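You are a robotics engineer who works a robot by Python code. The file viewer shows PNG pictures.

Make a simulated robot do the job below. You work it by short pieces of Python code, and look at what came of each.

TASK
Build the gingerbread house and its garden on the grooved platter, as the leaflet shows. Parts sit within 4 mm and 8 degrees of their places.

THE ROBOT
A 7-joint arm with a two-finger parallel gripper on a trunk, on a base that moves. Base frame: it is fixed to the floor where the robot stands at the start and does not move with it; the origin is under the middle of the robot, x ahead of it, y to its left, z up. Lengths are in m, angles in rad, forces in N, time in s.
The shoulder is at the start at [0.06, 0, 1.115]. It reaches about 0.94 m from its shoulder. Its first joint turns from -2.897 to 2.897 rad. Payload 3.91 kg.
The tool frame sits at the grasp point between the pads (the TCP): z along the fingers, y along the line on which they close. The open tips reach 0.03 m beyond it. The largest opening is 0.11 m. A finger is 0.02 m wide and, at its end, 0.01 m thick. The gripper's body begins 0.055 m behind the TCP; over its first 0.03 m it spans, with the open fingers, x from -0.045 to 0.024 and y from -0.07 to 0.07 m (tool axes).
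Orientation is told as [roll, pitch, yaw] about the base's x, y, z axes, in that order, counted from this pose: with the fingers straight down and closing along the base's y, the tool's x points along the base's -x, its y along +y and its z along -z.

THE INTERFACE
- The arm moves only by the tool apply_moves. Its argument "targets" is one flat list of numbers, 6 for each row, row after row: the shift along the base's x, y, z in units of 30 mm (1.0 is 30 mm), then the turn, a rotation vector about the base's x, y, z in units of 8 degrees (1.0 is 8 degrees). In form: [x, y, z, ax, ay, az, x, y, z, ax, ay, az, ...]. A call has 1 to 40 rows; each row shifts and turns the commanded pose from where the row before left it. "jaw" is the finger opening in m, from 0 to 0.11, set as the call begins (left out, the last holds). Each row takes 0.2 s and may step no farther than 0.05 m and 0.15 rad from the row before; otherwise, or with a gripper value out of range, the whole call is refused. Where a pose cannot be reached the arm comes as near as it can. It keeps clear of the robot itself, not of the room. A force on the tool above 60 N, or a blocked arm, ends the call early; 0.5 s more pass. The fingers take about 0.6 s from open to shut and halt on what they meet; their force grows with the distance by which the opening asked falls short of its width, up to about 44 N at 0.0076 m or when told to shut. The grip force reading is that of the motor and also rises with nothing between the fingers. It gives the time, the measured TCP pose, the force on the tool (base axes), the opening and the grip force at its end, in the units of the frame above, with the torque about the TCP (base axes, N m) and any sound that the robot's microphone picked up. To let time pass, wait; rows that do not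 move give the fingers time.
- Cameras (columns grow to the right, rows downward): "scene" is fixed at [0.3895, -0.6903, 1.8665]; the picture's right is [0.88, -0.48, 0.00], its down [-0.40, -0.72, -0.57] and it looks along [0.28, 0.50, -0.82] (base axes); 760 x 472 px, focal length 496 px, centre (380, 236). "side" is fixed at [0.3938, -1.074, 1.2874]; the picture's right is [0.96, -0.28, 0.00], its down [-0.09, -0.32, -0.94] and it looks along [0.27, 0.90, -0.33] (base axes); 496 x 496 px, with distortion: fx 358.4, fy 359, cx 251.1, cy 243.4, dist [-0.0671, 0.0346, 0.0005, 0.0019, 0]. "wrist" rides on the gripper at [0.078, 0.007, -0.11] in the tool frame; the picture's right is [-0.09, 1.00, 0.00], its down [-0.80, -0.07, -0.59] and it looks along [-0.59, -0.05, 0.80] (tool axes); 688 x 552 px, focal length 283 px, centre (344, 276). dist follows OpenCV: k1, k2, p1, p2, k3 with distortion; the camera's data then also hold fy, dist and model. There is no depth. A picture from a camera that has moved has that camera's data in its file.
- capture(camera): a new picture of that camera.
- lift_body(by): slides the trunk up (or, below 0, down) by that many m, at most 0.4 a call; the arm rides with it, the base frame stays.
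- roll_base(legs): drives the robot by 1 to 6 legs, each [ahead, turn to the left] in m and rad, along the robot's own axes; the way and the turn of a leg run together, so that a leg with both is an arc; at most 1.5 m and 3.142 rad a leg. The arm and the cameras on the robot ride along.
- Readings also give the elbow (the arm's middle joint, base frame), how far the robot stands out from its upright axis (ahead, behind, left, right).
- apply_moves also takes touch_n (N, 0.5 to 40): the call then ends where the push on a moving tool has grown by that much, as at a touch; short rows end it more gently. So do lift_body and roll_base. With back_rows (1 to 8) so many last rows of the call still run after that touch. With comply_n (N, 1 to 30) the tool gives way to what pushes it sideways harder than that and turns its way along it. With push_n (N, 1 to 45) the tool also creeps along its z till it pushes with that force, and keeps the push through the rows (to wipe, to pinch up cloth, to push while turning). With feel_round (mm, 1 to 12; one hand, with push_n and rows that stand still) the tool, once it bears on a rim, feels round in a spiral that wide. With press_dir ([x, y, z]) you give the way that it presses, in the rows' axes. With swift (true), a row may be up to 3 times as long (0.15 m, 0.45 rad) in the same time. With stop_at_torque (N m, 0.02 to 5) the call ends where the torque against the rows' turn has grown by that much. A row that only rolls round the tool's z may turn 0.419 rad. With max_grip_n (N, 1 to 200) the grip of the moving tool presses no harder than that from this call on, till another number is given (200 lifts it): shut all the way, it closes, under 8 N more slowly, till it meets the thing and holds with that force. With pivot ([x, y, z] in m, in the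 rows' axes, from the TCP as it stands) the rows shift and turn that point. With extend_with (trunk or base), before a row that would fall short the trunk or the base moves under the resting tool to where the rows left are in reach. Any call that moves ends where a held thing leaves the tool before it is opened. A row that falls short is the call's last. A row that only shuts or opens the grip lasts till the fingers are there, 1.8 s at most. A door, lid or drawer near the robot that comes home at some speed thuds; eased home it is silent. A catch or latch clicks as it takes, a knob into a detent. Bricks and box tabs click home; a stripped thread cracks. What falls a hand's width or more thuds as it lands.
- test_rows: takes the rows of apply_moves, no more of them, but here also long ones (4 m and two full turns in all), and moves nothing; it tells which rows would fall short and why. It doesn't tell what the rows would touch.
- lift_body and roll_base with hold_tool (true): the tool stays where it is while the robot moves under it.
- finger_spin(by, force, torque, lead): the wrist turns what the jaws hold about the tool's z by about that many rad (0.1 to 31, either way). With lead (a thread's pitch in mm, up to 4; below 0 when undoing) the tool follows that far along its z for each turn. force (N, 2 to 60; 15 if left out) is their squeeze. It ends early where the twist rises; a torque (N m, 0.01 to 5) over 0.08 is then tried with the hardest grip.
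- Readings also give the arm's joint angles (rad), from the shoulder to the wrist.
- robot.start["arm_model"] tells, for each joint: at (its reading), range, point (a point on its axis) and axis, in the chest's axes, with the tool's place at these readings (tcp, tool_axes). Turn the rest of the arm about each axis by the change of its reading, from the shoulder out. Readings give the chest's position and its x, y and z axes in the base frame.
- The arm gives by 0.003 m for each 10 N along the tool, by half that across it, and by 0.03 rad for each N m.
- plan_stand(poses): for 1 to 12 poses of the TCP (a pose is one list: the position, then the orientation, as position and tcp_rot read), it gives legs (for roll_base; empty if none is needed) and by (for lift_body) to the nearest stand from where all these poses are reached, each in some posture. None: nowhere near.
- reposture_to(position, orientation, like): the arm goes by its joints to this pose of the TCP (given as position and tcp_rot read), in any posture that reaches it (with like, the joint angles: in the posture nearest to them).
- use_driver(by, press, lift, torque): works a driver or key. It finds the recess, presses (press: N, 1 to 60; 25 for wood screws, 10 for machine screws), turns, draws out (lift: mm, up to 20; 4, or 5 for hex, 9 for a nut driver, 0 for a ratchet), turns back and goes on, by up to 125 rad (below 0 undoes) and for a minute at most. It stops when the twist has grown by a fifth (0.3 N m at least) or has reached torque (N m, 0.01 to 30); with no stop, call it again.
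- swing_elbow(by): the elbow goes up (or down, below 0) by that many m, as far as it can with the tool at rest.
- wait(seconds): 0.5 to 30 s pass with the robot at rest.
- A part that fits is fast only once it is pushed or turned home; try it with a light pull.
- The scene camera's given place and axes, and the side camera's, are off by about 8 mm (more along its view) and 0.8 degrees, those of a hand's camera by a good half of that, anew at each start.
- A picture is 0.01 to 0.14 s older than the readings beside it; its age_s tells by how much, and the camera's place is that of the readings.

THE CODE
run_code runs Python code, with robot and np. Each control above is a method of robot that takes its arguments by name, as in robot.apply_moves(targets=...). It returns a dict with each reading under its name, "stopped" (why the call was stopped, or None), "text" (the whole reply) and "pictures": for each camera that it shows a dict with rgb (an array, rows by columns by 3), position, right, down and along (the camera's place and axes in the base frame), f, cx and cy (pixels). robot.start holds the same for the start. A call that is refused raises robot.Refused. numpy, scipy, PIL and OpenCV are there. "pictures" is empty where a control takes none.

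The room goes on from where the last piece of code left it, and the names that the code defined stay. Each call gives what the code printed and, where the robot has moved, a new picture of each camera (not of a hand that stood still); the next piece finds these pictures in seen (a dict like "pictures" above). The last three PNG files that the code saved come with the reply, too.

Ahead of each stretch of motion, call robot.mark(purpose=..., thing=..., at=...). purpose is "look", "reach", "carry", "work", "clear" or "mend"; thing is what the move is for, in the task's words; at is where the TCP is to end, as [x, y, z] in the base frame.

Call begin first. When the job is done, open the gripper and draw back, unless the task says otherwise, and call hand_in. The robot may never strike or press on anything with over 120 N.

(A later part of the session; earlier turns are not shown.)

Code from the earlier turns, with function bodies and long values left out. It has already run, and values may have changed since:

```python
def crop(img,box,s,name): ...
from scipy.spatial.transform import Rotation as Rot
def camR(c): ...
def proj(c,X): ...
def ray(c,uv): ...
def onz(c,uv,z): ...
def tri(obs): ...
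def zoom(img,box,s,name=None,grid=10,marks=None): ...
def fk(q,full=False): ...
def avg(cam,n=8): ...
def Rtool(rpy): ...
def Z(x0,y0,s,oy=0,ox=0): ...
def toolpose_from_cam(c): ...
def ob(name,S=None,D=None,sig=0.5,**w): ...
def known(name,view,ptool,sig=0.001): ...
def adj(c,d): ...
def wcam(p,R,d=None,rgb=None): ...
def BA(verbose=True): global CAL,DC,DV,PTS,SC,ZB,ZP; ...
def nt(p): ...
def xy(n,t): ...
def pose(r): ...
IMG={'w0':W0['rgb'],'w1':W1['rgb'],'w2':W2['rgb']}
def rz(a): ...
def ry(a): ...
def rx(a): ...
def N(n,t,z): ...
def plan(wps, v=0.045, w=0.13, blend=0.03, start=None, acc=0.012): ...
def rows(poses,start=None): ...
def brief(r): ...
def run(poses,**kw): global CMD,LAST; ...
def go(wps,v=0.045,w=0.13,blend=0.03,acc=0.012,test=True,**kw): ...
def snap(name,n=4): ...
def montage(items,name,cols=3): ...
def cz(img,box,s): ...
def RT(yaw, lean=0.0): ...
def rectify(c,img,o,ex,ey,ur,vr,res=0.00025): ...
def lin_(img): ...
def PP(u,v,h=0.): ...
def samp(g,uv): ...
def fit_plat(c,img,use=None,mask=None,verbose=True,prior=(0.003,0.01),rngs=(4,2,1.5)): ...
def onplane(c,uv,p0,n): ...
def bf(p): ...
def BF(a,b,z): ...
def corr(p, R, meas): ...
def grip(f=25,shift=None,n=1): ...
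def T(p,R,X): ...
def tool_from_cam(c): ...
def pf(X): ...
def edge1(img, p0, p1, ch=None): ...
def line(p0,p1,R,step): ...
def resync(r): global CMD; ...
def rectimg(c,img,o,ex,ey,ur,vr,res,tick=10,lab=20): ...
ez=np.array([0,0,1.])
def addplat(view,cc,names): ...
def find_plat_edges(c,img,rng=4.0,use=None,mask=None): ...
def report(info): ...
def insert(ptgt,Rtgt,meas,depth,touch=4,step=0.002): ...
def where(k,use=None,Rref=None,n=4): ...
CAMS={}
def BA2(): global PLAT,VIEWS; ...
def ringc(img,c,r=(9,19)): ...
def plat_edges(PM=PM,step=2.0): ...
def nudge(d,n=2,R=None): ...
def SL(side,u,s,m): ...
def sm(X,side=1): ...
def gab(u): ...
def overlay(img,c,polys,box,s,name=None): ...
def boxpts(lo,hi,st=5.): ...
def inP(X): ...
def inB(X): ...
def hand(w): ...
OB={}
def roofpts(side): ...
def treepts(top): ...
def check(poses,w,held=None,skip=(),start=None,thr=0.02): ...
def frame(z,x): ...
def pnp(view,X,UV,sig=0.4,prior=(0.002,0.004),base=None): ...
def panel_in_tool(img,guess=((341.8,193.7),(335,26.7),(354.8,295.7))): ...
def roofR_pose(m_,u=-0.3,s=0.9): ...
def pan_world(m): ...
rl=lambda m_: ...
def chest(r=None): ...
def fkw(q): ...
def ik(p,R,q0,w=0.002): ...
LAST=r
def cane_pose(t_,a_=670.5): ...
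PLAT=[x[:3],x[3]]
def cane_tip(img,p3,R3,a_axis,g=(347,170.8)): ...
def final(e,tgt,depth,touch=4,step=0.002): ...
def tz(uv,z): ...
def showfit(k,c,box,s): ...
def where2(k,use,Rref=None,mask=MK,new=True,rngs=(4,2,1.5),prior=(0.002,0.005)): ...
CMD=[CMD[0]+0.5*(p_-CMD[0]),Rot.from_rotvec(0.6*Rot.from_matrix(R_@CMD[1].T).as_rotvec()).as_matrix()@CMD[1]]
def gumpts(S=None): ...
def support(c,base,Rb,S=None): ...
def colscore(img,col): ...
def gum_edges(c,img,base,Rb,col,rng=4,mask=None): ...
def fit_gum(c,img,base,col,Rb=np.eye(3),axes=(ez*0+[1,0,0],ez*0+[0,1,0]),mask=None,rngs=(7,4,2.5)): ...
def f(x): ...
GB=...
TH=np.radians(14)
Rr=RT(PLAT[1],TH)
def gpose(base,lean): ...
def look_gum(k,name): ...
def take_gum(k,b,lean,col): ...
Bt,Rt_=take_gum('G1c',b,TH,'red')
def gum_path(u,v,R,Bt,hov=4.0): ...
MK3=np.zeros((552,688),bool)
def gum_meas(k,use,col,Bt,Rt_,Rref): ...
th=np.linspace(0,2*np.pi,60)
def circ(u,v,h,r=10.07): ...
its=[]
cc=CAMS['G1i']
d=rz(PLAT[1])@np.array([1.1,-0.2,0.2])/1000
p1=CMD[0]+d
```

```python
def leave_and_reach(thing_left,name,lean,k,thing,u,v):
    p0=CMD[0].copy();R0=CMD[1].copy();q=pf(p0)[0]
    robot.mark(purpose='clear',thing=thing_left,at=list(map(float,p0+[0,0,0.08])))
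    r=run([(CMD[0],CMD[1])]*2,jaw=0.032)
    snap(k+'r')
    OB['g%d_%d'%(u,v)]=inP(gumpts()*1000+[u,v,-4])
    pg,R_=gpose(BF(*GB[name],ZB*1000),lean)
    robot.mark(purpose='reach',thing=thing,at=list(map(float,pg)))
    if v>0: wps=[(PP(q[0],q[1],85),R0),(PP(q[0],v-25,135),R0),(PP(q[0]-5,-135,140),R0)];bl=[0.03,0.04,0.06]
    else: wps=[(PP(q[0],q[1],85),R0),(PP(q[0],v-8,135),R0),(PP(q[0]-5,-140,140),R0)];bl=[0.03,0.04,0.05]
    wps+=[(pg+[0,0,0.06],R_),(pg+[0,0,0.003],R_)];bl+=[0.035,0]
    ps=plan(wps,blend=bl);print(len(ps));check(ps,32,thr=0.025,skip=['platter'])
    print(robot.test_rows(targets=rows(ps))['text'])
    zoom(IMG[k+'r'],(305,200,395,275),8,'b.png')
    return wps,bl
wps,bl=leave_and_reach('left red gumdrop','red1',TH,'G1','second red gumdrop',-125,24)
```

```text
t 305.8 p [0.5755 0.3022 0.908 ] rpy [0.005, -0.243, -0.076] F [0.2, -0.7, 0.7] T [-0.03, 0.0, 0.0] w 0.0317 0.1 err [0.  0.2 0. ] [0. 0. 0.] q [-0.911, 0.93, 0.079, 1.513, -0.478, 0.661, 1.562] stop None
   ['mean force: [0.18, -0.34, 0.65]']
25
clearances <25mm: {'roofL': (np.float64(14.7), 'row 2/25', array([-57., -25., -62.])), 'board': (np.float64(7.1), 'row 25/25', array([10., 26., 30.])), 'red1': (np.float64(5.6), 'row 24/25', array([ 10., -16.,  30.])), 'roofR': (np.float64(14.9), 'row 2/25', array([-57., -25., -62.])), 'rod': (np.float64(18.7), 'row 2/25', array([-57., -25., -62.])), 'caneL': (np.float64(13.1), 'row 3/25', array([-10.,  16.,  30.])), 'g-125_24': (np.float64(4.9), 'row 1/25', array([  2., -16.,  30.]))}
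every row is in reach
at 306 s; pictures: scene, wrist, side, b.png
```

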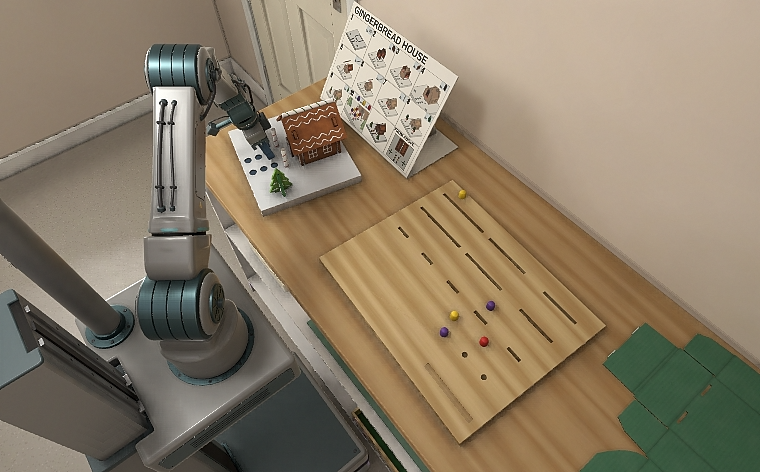

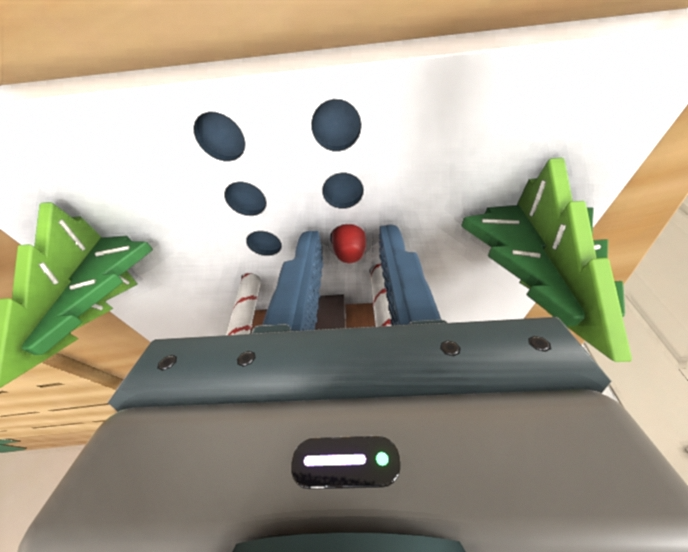

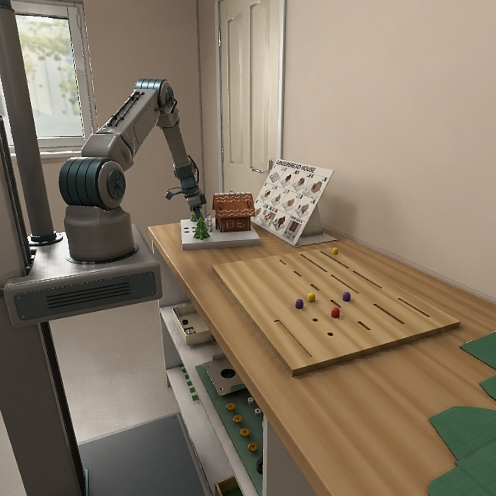

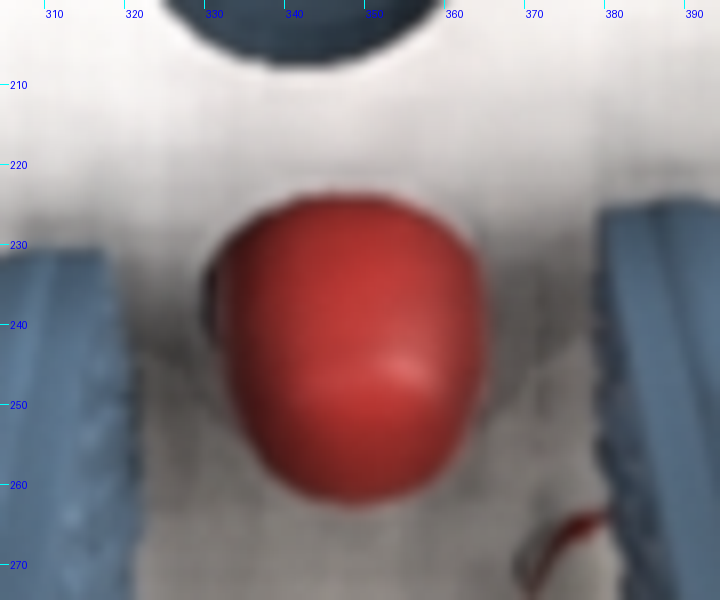

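```python
s=avg('scene',8);d=avg('side',8)
for n_ in['red1','yellow1','purple1','purple2','yellow2']:
    out=[]
    for cam,im in[(SC,s['rgb']),(DC,d['rgb'])]:
        X=BF(*GB[n_],ZB*1000+9.5);uv=proj(cam,X)[0];x0,y0=(uv.round().astype(int)-9)
        w=colscore(im[y0:y0+19,x0:x0+19],n_[:-1]);w=w*(w>0.3);yy,xx=np.mgrid[:19,:19]
        c_=np.array([(w*xx).sum(),(w*yy).sum()])/w.sum()+[x0,y0];out.append((bf(onz(cam,c_,X[2]))-bf(X))[:2].round(1))
    print(n_,out)
r=go(wps,blend=bl)
b=look_gum('G2','red1')
```

```text
red1 [array([-0.7, -0.7]), array([-1. , -2.1])]
yellow1 [array([-0.8, -1.9]), array([-0.8, -3.8])]
purple1 [array([-0.4,  0.1]), array([0. , 0.5])]
purple2 [array([-0.5, -0.3]), array([-0.6, -1.1])]
yellow2 [array([-2.4, -1.3]), array([-4.4, -6. ])]
t 311.2 p [ 0.7662 -0.4499  0.9038] rpy [-0.004, -0.239, -0.084] F [0.4, -1.4, 0.5] T [-0.02, 0.0, -0.01] w 0.0317 0.0 err [ 2.489  -4.463   0.3282] [-0.0034  0.0056 -0.005 ] q [0.888, 0.829, 0.34, 1.848, -0.513, 0.307, 0.035] stop None
G2 [ 722.7 -520.1  865.1] edges 40 in tool [ 5.2249  4.2372 38.4975]
at 311 s; pictures: scene, wrist, side, a.png
```

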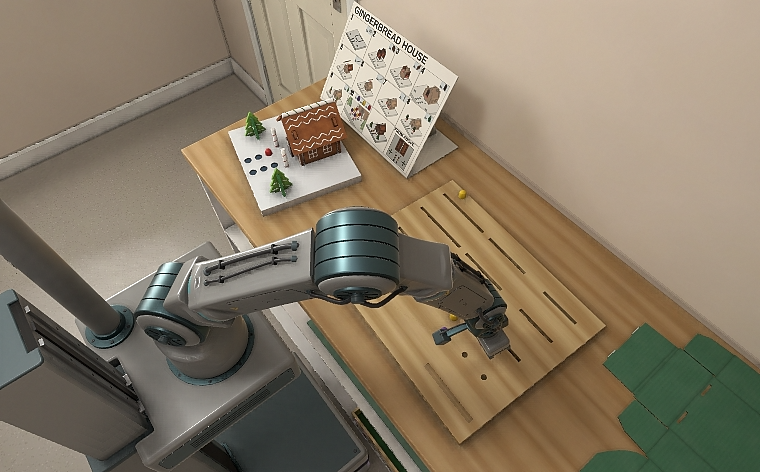

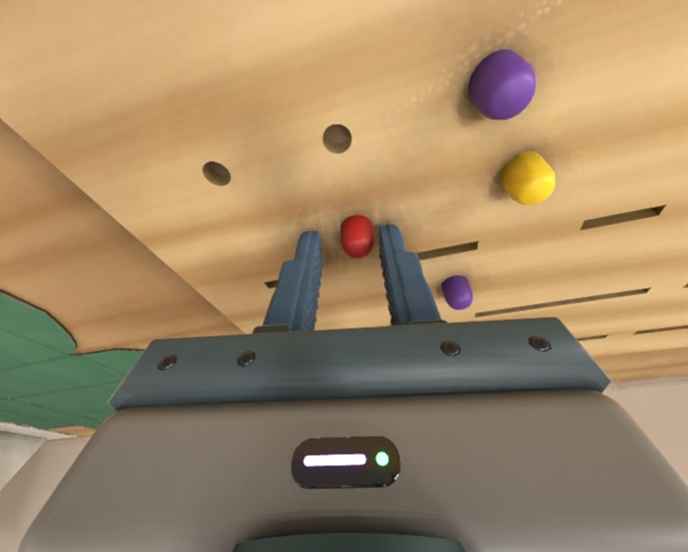

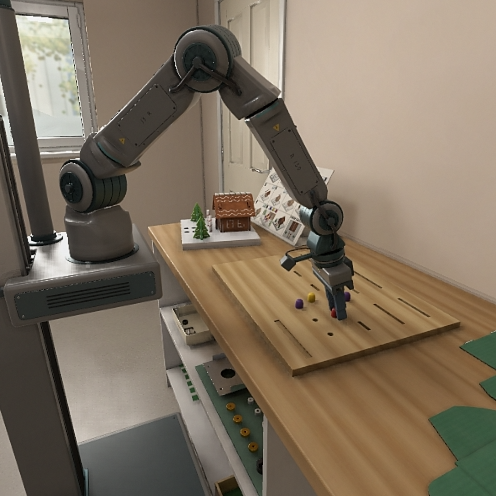

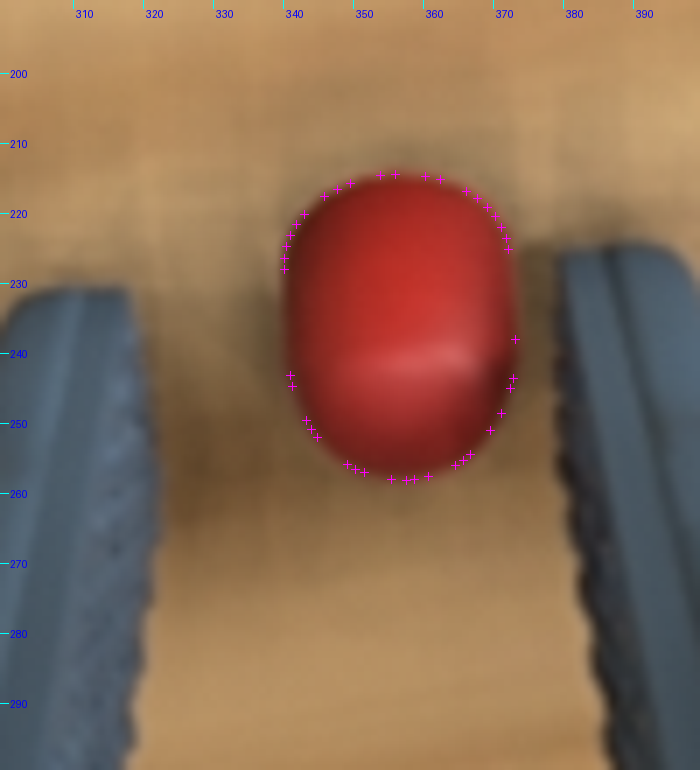

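```python
def gpose(base,lean):
    R=RT(PLAT[1],lean);E=np.array([2.5 if lean else 0,0,30])/1000
    return base+ez*(0.0052+0.0075*np.sin(lean))-R@E,R
def run(poses,**kw):
    global CMD,LAST
    for i in range(0,len(poses),40):
        ch=poses[i:i+40]
        r=robot.apply_moves(targets=rows(ch),**kw);LAST=r
        CMD=[ch[-1][0].copy(),ch[-1][1].copy()]
        if r['stopped']:
            vert=len(ch)>1 and np.linalg.norm((ch[-1][0]-ch[-2][0])[:2])<1e-6 and 'touch_n' in kw
            CMD=[np.r_[ch[-1][0][:2],r['position'][2]],ch[-1][1].copy()] if vert else list(pose(r));break
    brief(r);return r
Bt,Rt_=take_gum('G2c',b,TH,'red')
```

```text
shift [-0.4471  4.1157 -1.9282]
t 312.5 p [ 0.764  -0.4447  0.9008] rpy [-0.004, -0.239, -0.084] F [-0.4, -0.3, 0.0] T [-0.02, -0.01, 0.03] w 0.0172 10.9 err [ 0.736  -3.3786 -0.7435] [-0.0034  0.0056 -0.005 ] q [0.874, 0.824, 0.33, 1.861, -0.515, 0.295, 0.045] stop None
   ['mean force: [-0.08, -0.08, 0.05]']
G2c [ 721.3 -519.   865.1] edges 26 in tool [ 3.5268  0.0791 35.8401] lowest corner over board 4.141992548866269
at 313 s; pictures: scene, wrist, side, a.png
```

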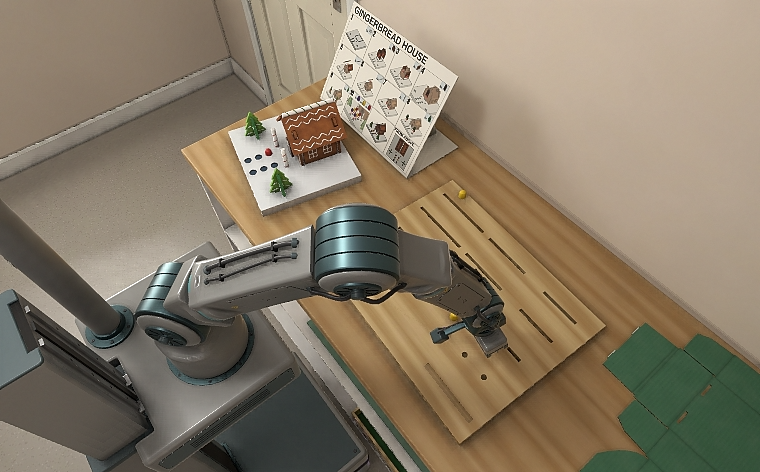

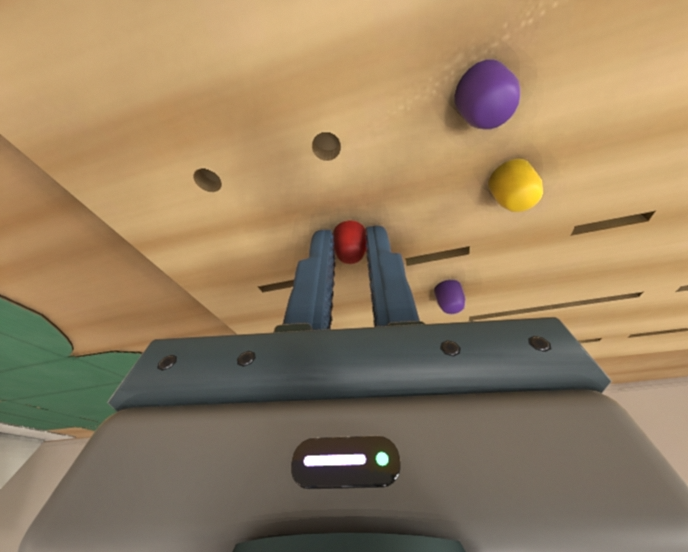

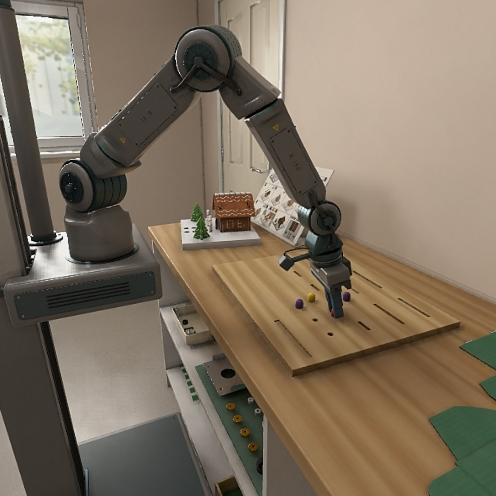

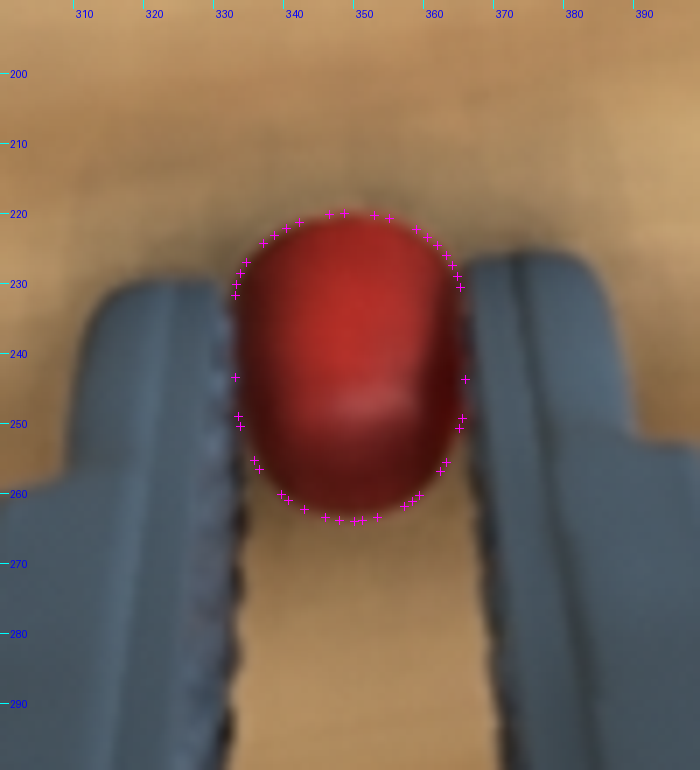

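```python
def part_sync(f=0.7):
    global CMD
    p_,R_=pose(LAST)
    CMD=[CMD[0]+f*(p_-CMD[0]),Rot.from_rotvec(f*Rot.from_matrix(R_@CMD[1].T).as_rotvec()).as_matrix()@CMD[1]]
part_sync(0.6)
heldG=(gumpts()[::3]@Rt_.T+Bt)*1000
wps,bl,pt=gum_path(-125,-24,Rr,Bt,hov=5)
ps=plan(wps,blend=bl);print(len(ps));check(ps,18,held=heldG,skip=['red1','board','platter'],thr=0.03)
robot.mark(purpose='carry',thing='red gumdrop to the right recess nearest the house',at=list(map(float,pt-[0,0,0.009])))
r=go(wps,blend=bl)
del OB['red1']
e=gum_meas('G2h',['L2','L3','R1','R2','R3'],'red',Bt,Rt_,Rr)
```

```text
23
clearances <30mm: {'roofL': (np.float64(14.7), 'row 22/23', array([-57.,  25., -62.])), 'roofR': (np.float64(14.7), 'row 23/23', array([-57.,  14., -62.])), 'rod': (np.float64(18.7), 'row 22/23', array([-57.,  25., -62.])), 'caneR': (np.float64(12.8), 'row 23/23', array([-10., -12.,  30.])), 'g-125_24': (np.float64(20.5), 'row 23/23', array([ 2., 19., 30.]))}
t 317.5 p [0.5705 0.249  0.9148] rpy [0.003, -0.244, -0.083] F [-0.4, 0.2, 0.2] T [0.01, 0.01, 0.01] w 0.0172 10.5 err [-1.1948 -3.2079 -1.1297] [ 0.0029  0.0001 -0.0023] q [-0.949, 0.826, -0.026, 1.721, -0.41, 0.534, 1.518] stop None
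G2h n 95 ['L2', 'L3', 'R1', 'R2', 'R3'] mad 0.05 d [-0.2096 -0.2419  0.6792] bias -0.36 tool in platter [-131.4083  -27.0134   40.1003] [0.0073 0.0003 0.    ]
in tool [ 4.0181  0.1776 35.72  ] edges 19 gumdrop base [-126.6975  -26.578     4.4672] reading [-126.4521  -27.1018    3.8671]
at 318 s; pictures: scene, wrist, side, a.png
```

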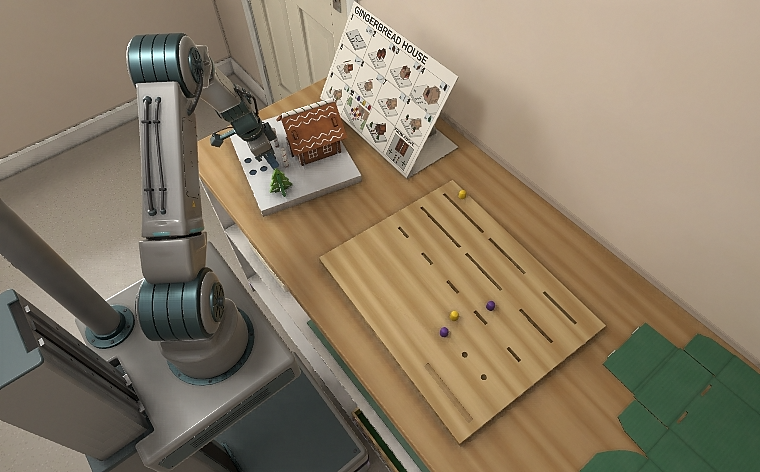

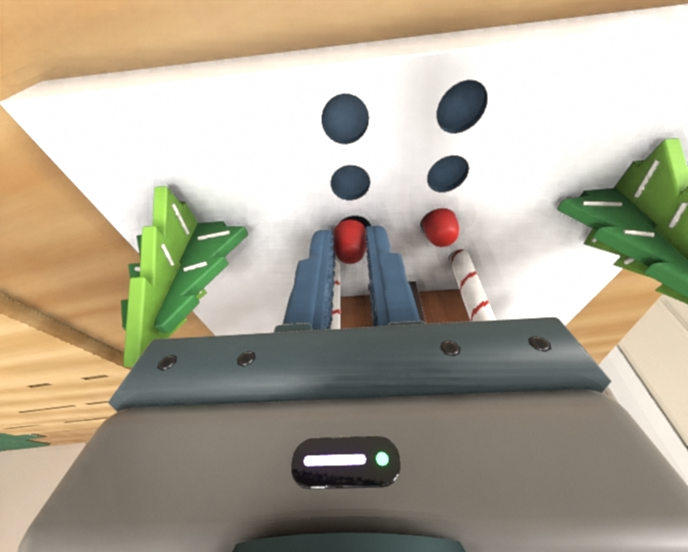

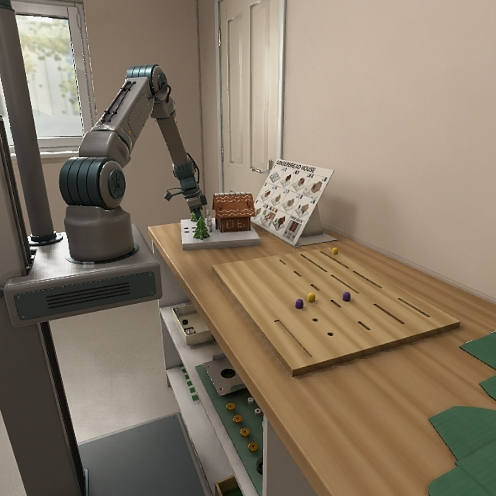

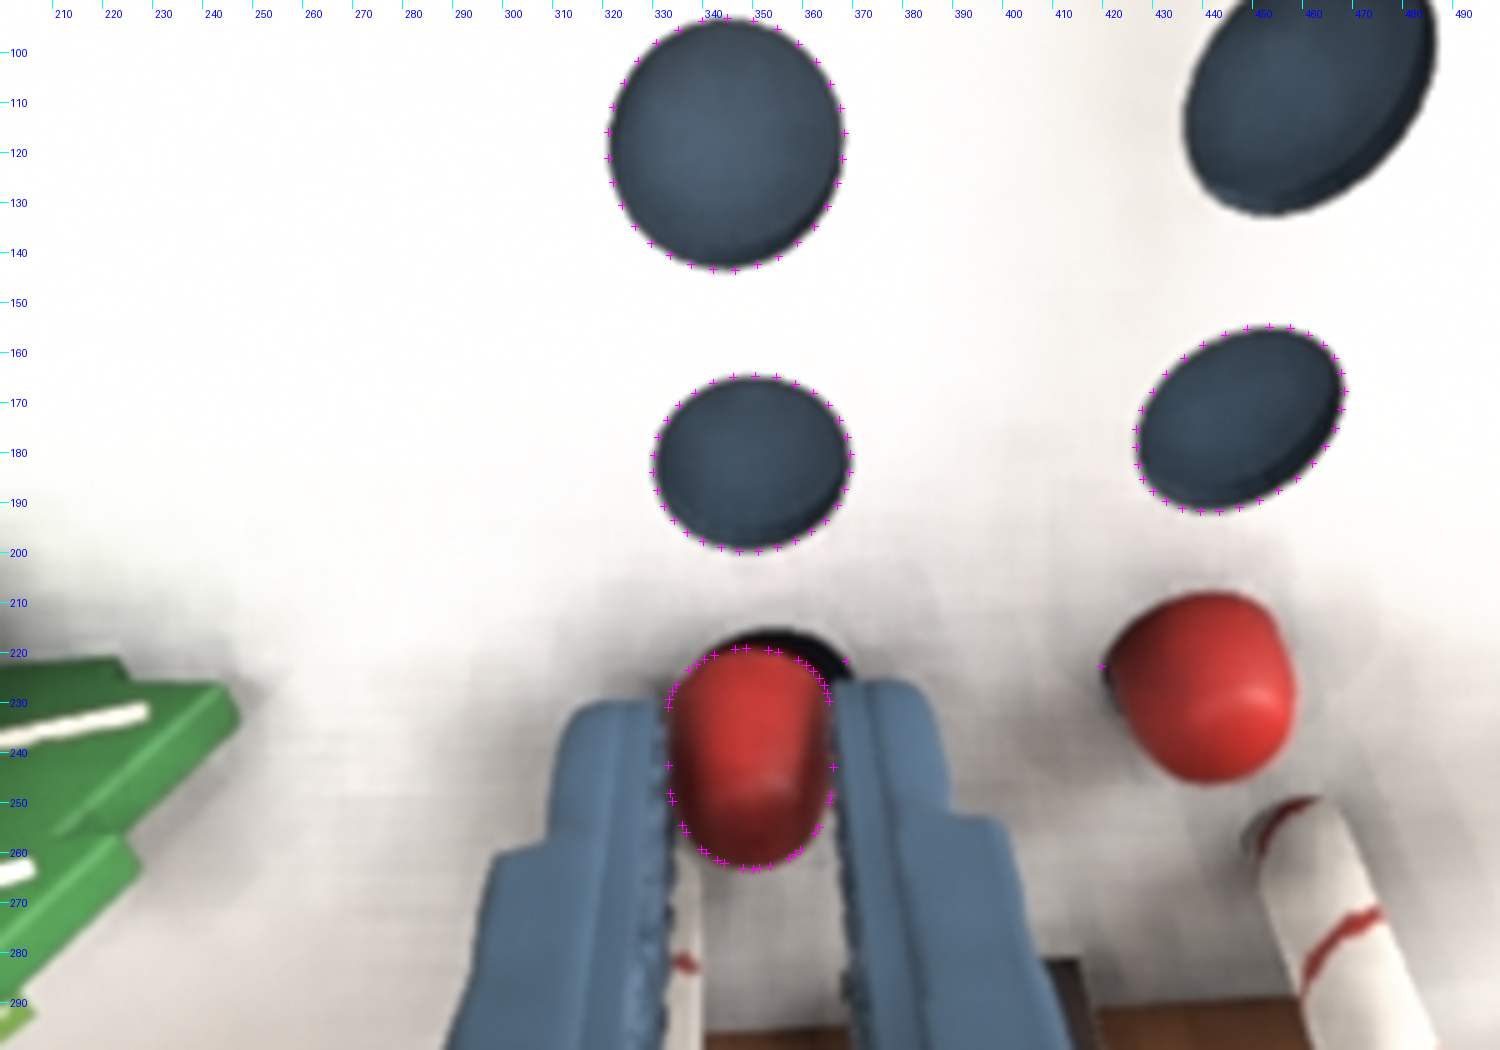

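```python
r=nudge([1.5,2.4,-1.5],2)
e=gum_meas('G2i',['L2','L3','R1','R2','R3'],'red',Bt,Rt_,Rr)
if np.hypot(e[0]+125.1,e[1]+24)<1.5:
    r=final(e,(-125.1,-24),e[2]/1000+0.0055,touch=2.5,step=0.0015)
    m=where2('G2j',['L2','L3','R2','R3'],Rr,mask=MK3);print('base',pf(m[0]+m[1]@Bt)[0])
    overlay(IMG['G2j'],CAMS['G2j'],[circ(-125,-24,0)],(305,200,395,275),10,'b.png')
```

```text
t 318.2 p [0.5717 0.2528 0.914 ] rpy [0.003, -0.244, -0.083] F [0.0, -0.8, -0.1] T [0.0, -0.01, 0.0] w 0.0172 11.0 err [-1.6817 -1.6805 -0.4297] [ 0.0029  0.0001 -0.0023] q [-0.948, 0.834, -0.024, 1.705, -0.408, 0.539, 1.515] stop None
G2i n 93 ['L2', 'R1', 'R2'] mad 0.06 d [ 0.0901 -0.6527  0.054 ] bias -0.35 tool in platter [-130.242   -23.7511   38.6186] [ 0.0059  0.001  -0.0011]
in tool [ 4.7839  0.6856 35.5314] edges 19 gumdrop base [-126.3407  -22.8626    2.984 ] reading [-126.347   -22.7083    3.0666]
at 318 s; pictures: scene, wrist, side, a.png
```

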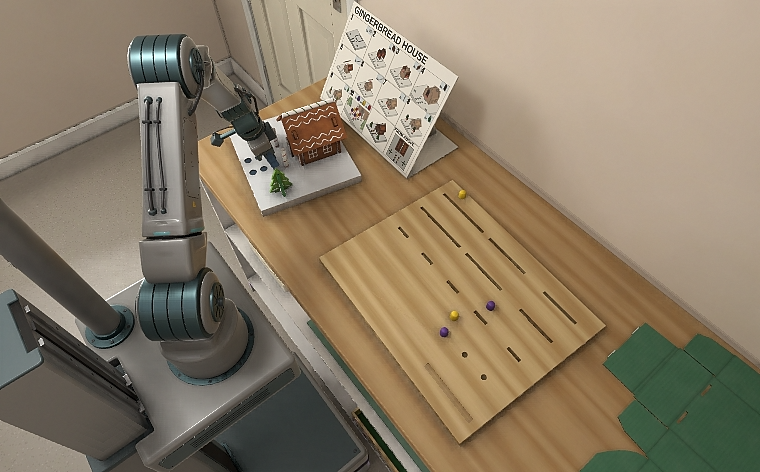

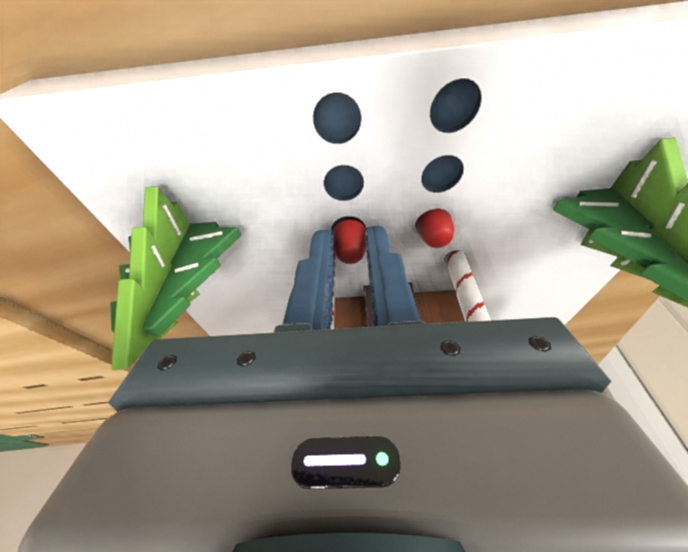

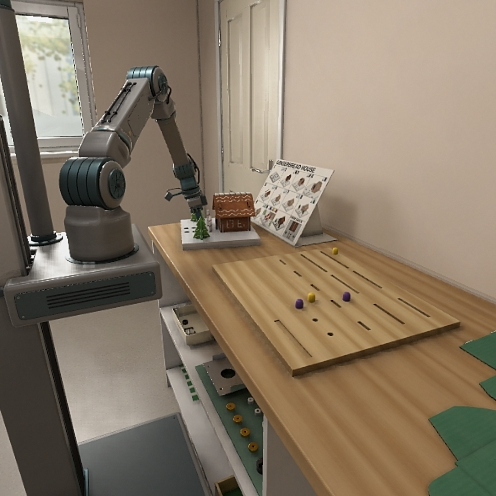

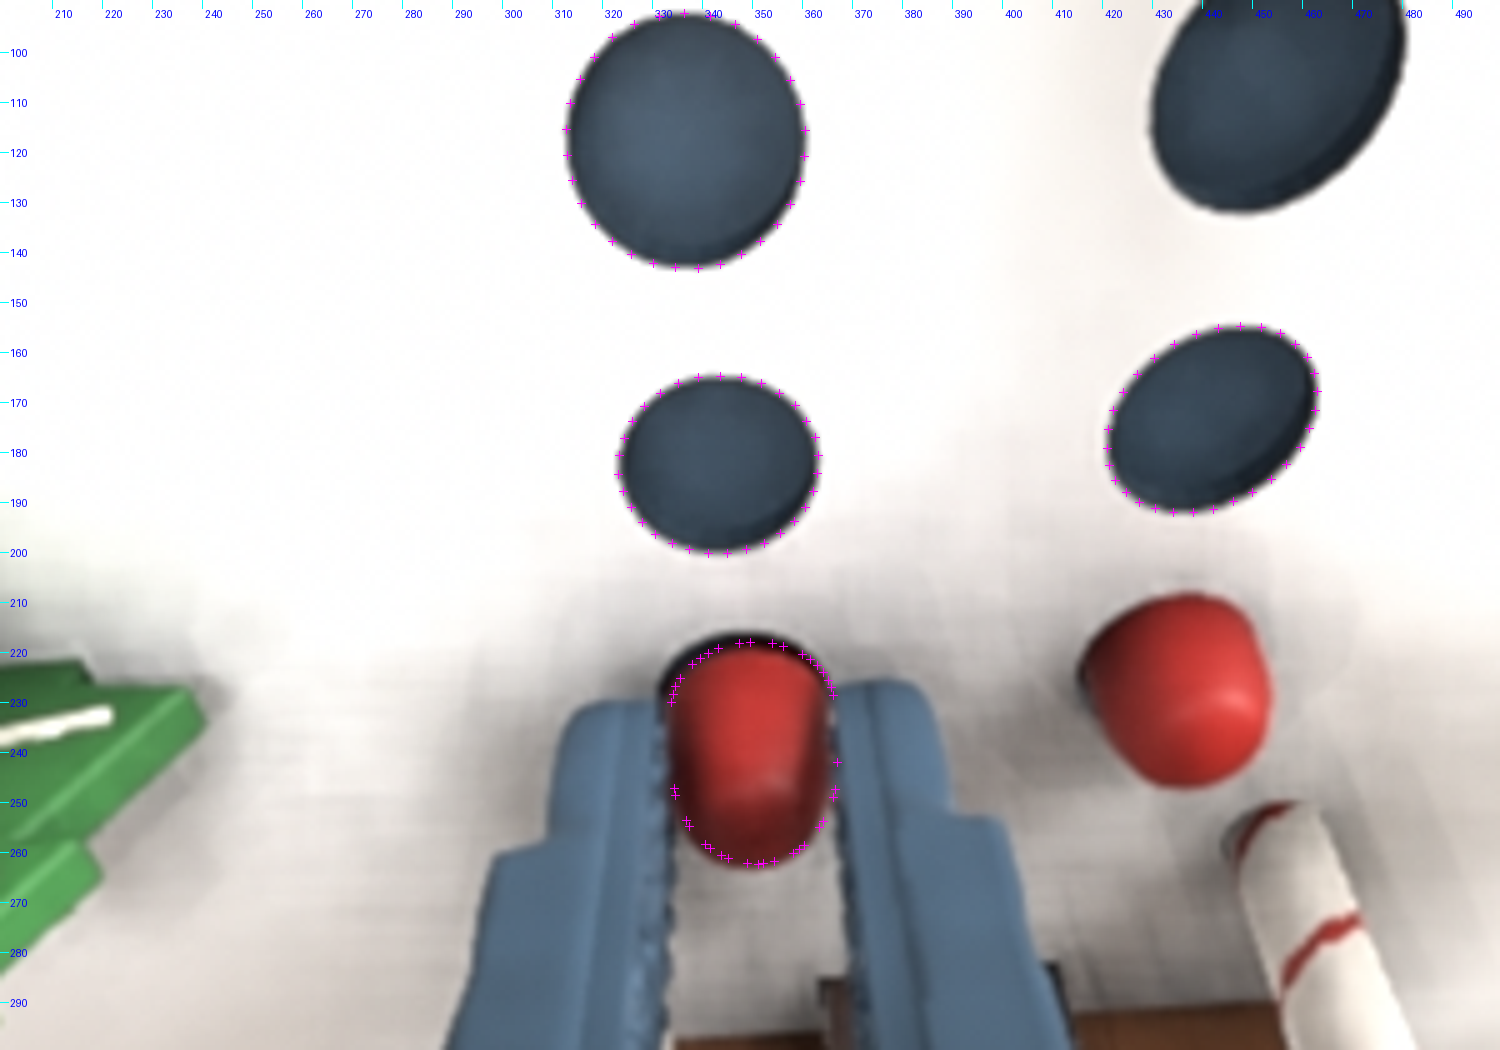

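```python
m=tool_from_cam(CAMS['G2i']);e=pf(m[0]+m[1]@Bt)[0];print(e)
r=final(e,(-124.9,-23.9),e[2]/1000+0.0055,touch=2.5,step=0.0015)
m=where2('G2j',['L2','L3','R2','R3'],Rr,mask=MK3);print('base',pf(m[0]+m[1]@Bt)[0])
overlay(IMG['G2j'],CAMS['G2j'],[circ(-125,-24,0)],(305,200,395,275),10,'b.png')
```

```text
[-125.0469  -23.4705    2.9831]
t 319.8 p [0.5723 0.2526 0.9091] rpy [0.0, -0.244, -0.081] F [-1.2, -1.6, -0.9] T [-0.09, 0.01, 0.0] w 0.0172 10.8 err [-1.1939 -1.4406  0.    ] [ 0.      0.0003 -0.001 ] q [-0.948, 0.846, -0.026, 1.698, -0.407, 0.538, 1.515] stop stopped in row 6: the force on the tool changed by as much as was asked; the commanded pose now lies on the row's line, as far along as the tool got
   ["stopped in row 6: the force on the tool changed by as much as was asked; the commanded pose now lies on the row's line, as far along as the tool got"]
G2j n 62 ['L2', 'R2'] mad 0.04 d [ 0.1747  0.0985 -0.0334] bias -0.3 tool in platter [-129.3338  -23.3153   33.9649] [ 0.003  -0.002  -0.0016]
base [-124.0234  -23.132    -1.6543]
at 320 s; pictures: scene, wrist, side, b.png
```

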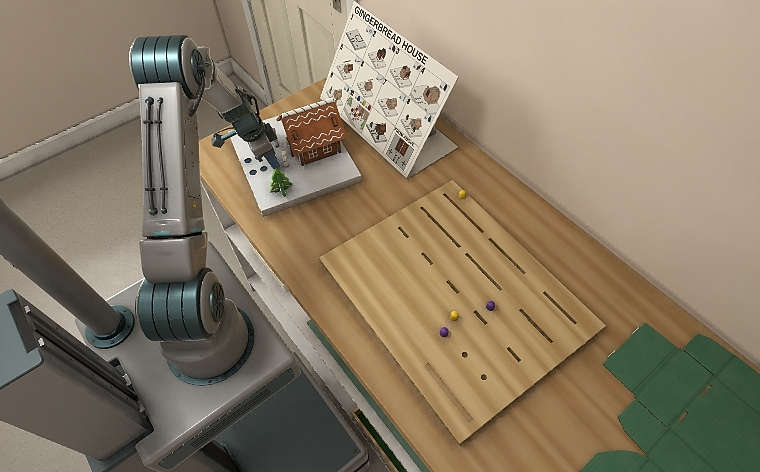

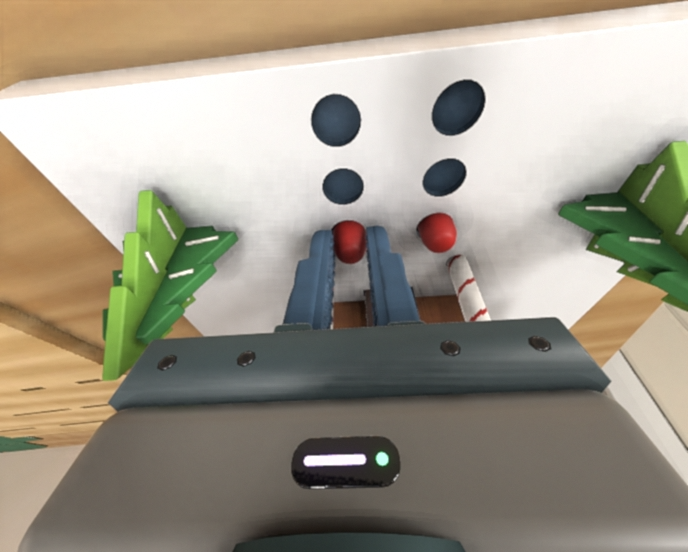

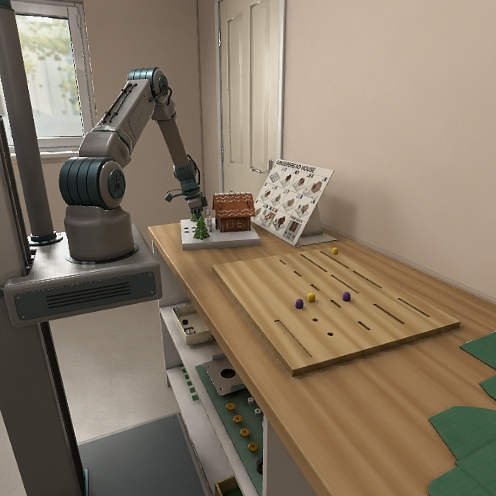

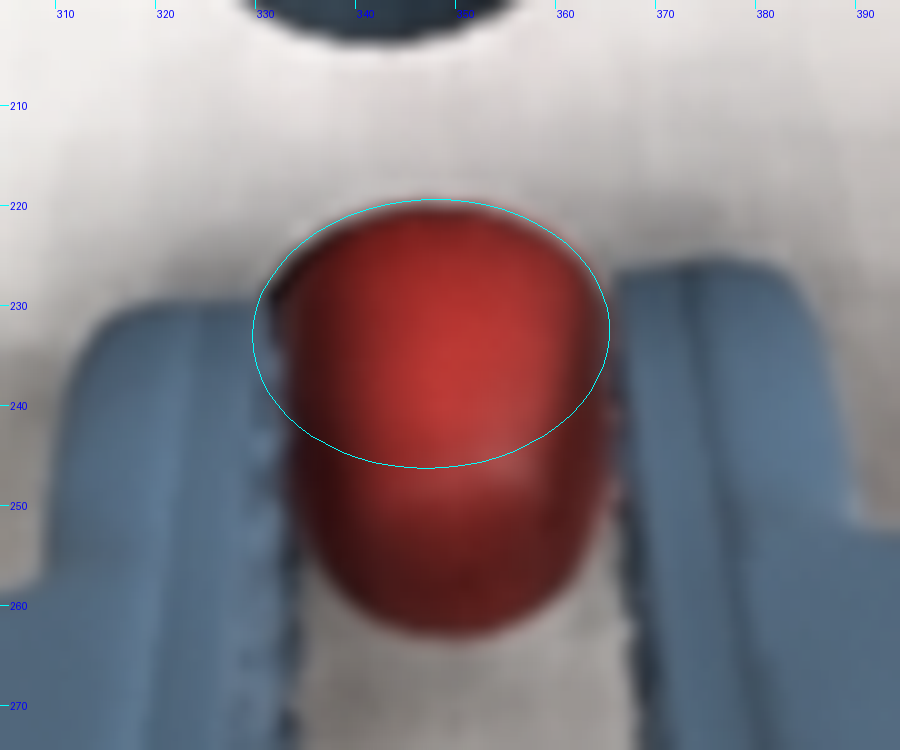

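```python
d=rz(PLAT[1])@np.array([-0.6,-0.7,-0.3])/1000;p1=CMD[0]+d
r=run([(p1,CMD[1])]+line(p1,p1-[0,0,0.0035],CMD[1],0.0012),touch_n=3.5)
m=where2('G2k',['L2','L3','R2','R3'],Rr,mask=MK3);print('base',pf(m[0]+m[1]@Bt)[0])
overlay(IMG['G2k'],CAMS['G2k'],[circ(-125,-24,0)],(305,200,395,275),10,'b.png')
```

```text
t 321.2 p [0.5715 0.2525 0.9074] rpy [0.002, -0.246, -0.081] F [0.9, -1.1, 0.4] T [-0.08, -0.03, 0.02] w 0.0172 11.2 err [-1.3399 -0.8908  0.    ] [ 0.0018 -0.0018 -0.0006] q [-0.953, 0.848, -0.03, 1.702, -0.408, 0.531, 1.52] stop stopped in row 4: the force on the tool changed by as much as was asked; the commanded pose now lies on the row's line, as far along as the tool got
   ["stopped in row 4: the force on the tool changed by as much as was asked; the commanded pose now lies on the row's line, as far along as the tool got"]
G2k n 62 ['L2', 'R2'] mad 0.05 d [-0.0419  0.1089 -0.0102] bias -0.29 tool in platter [-130.487   -23.3705   32.1053] [ 0.0051 -0.0024 -0.0001]
base [-125.1683  -23.1053   -3.5121]
at 321 s; pictures: scene, wrist, side, b.png
```

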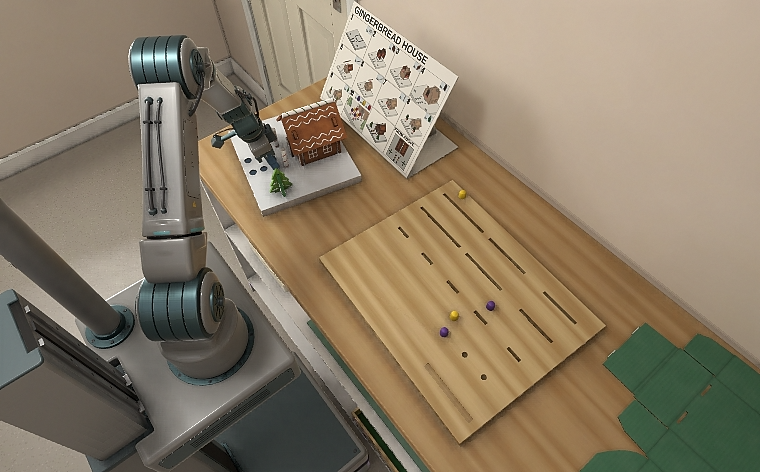

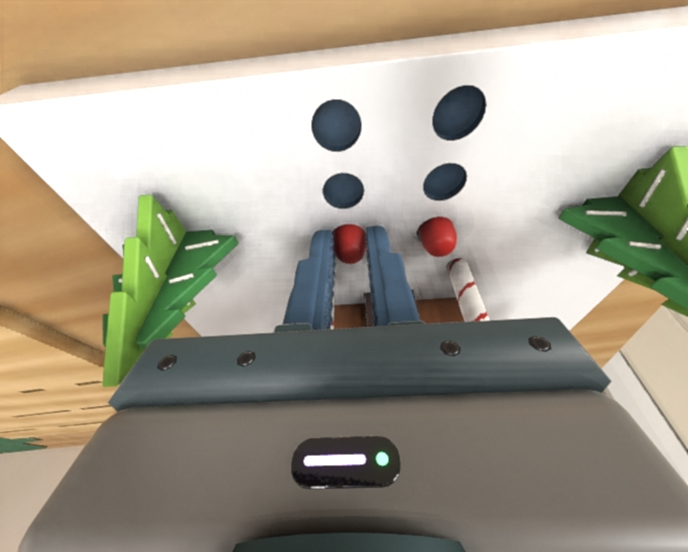

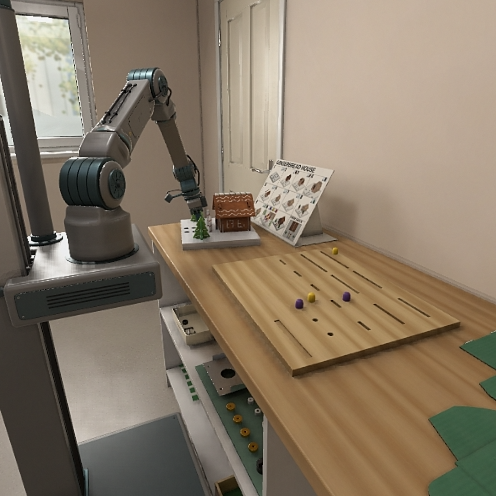

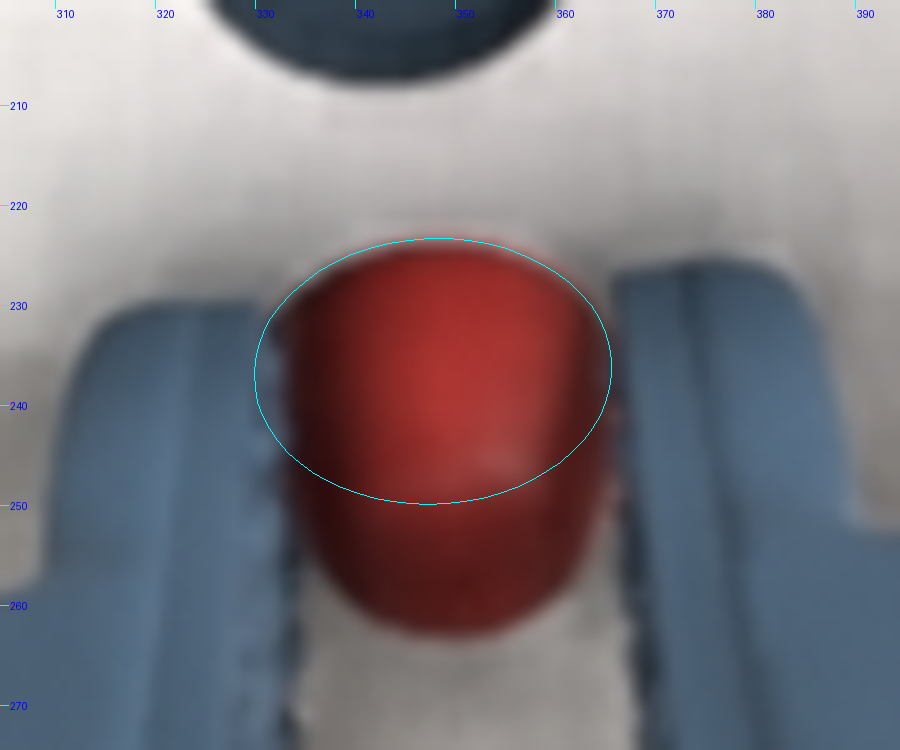

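```python
wps,bl=leave_and_reach('right red gumdrop','yellow2',0.,'G2','first yellow gumdrop',-125,-24)
ps=plan(wps,blend=bl);check(ps,38,thr=0.025,skip=['platter'])
```

```text
t 321.9 p [0.5714 0.253  0.9074] rpy [0.002, -0.246, -0.081] F [1.1, -0.2, 1.3] T [-0.02, 0.01, -0.04] w 0.0317 0.2 err [-1.4399 -0.3908  0.    ] [ 0.0018 -0.0018 -0.0006] q [-0.953, 0.848, -0.03, 1.7, -0.408, 0.532, 1.518] stop None
   ['mean force: [0.35, -0.37, 0.59]']
20
clearances <25mm: {'roofL': (np.float64(13.7), 'row 2/20', array([-57.,  25., -62.])), 'board': (np.float64(8.3), 'row 20/20', array([ -2., -23.,  30.])), 'yellow2': (np.float64(5.3), 'row 20/20', array([-6., 16., 22.])), 'roofR': (np.float64(13.7), 'row 1/20', array([-57.,  -3., -62.])), 'rod': (np.float64(17.6), 'row 2/20', array([-57.,  25., -62.])), 'caneR': (np.float64(11.8), 'row 3/20', array([-10., -16.,  30.])), 'g-125_24': (np.float64(11.8), 'row 1/20', array([ 2., 26., 30.])), 'g-125_-24': (np.float64(5.8), 'row 1/20', array([  2., -16.,  30.]))}
every row is in reach
clearances <25mm: {'roofL': (np.float64(13.7), 'row 2/20', array([-57.,  25., -62.])), 'board': (np.float64(8.4), 'row 20/20', array([ -2., -22.,  30.])), 'yellow2': (np.float64(8.2), 'row 20/20', array([-6., 19., 22.])), 'roofR': (np.float64(13.7), 'row 1/20', array([-57.,  -3., -62.])), 'rod': (np.float64(17.6), 'row 2/20', array([-57.,  25., -62.])), 'caneR': (np.float64(11.8), 'row 1/20', array([-10., -26.,  30.])), 'g-125_24': (np.float64(8.8), 'row 1/20', array([ 2., 29., 30.])), 'g-125_-24': (np.float64(8.8), 'row 1/20', array([  2., -19.,  30.]))}
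at 322 s; pictures: scene, wrist, side, b.png
```

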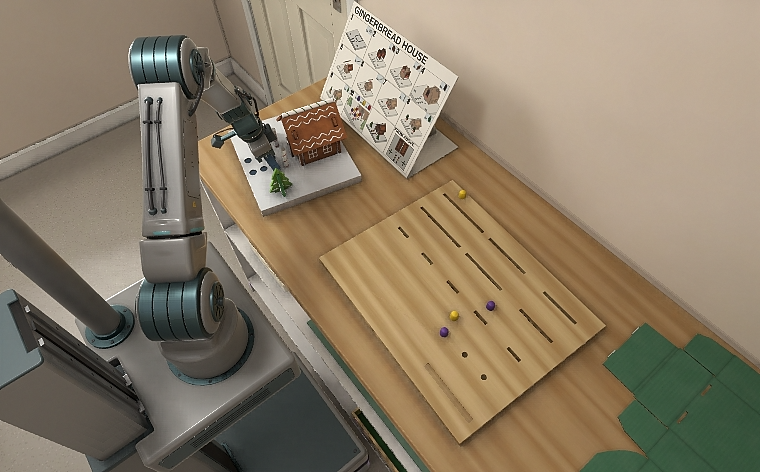

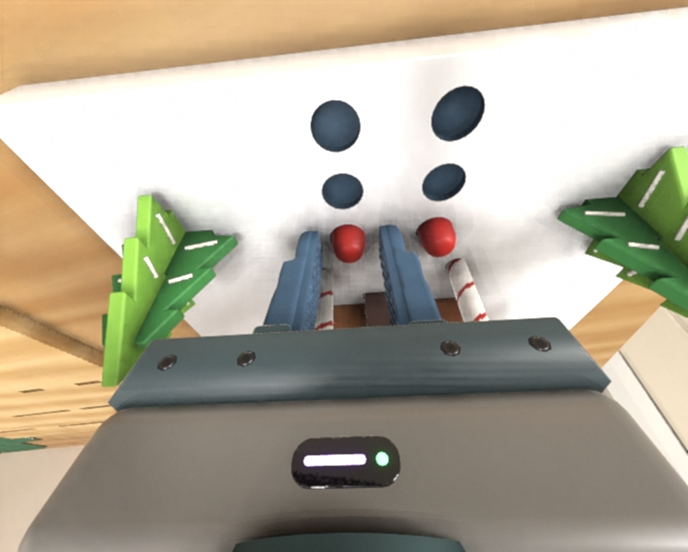

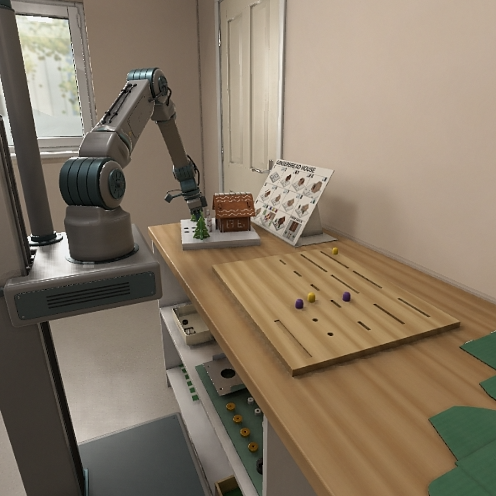

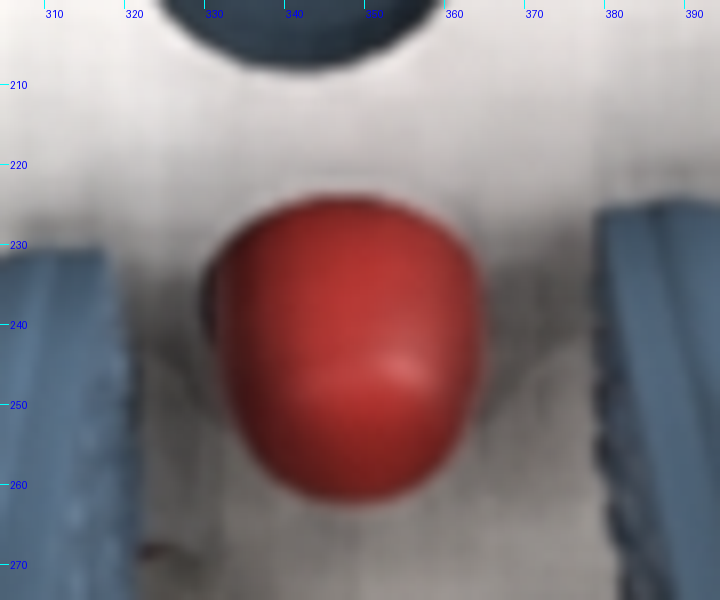

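```python
r=go(wps,blend=bl,jaw=0.038)
b=look_gum('G3','yellow2')
```

```text
t 326.4 p [ 0.9607 -0.0932  0.9042] rpy [0.004, -0.004, -0.075] F [-0.6, 0.9, -0.1] T [0.01, -0.03, -0.02] w 0.0375 0.0 err [-1.9877 -2.4059  0.8563] [ 0.0037 -0.0043  0.005 ] q [0.042, 1.241, 0.173, 0.824, -0.183, 1.082, 0.333] stop None
G3 [ 947.9 -185.4  865.1] edges 40 in tool [-0.5697  2.297  39.0684]
at 326 s; pictures: scene, wrist, side, a.png
```

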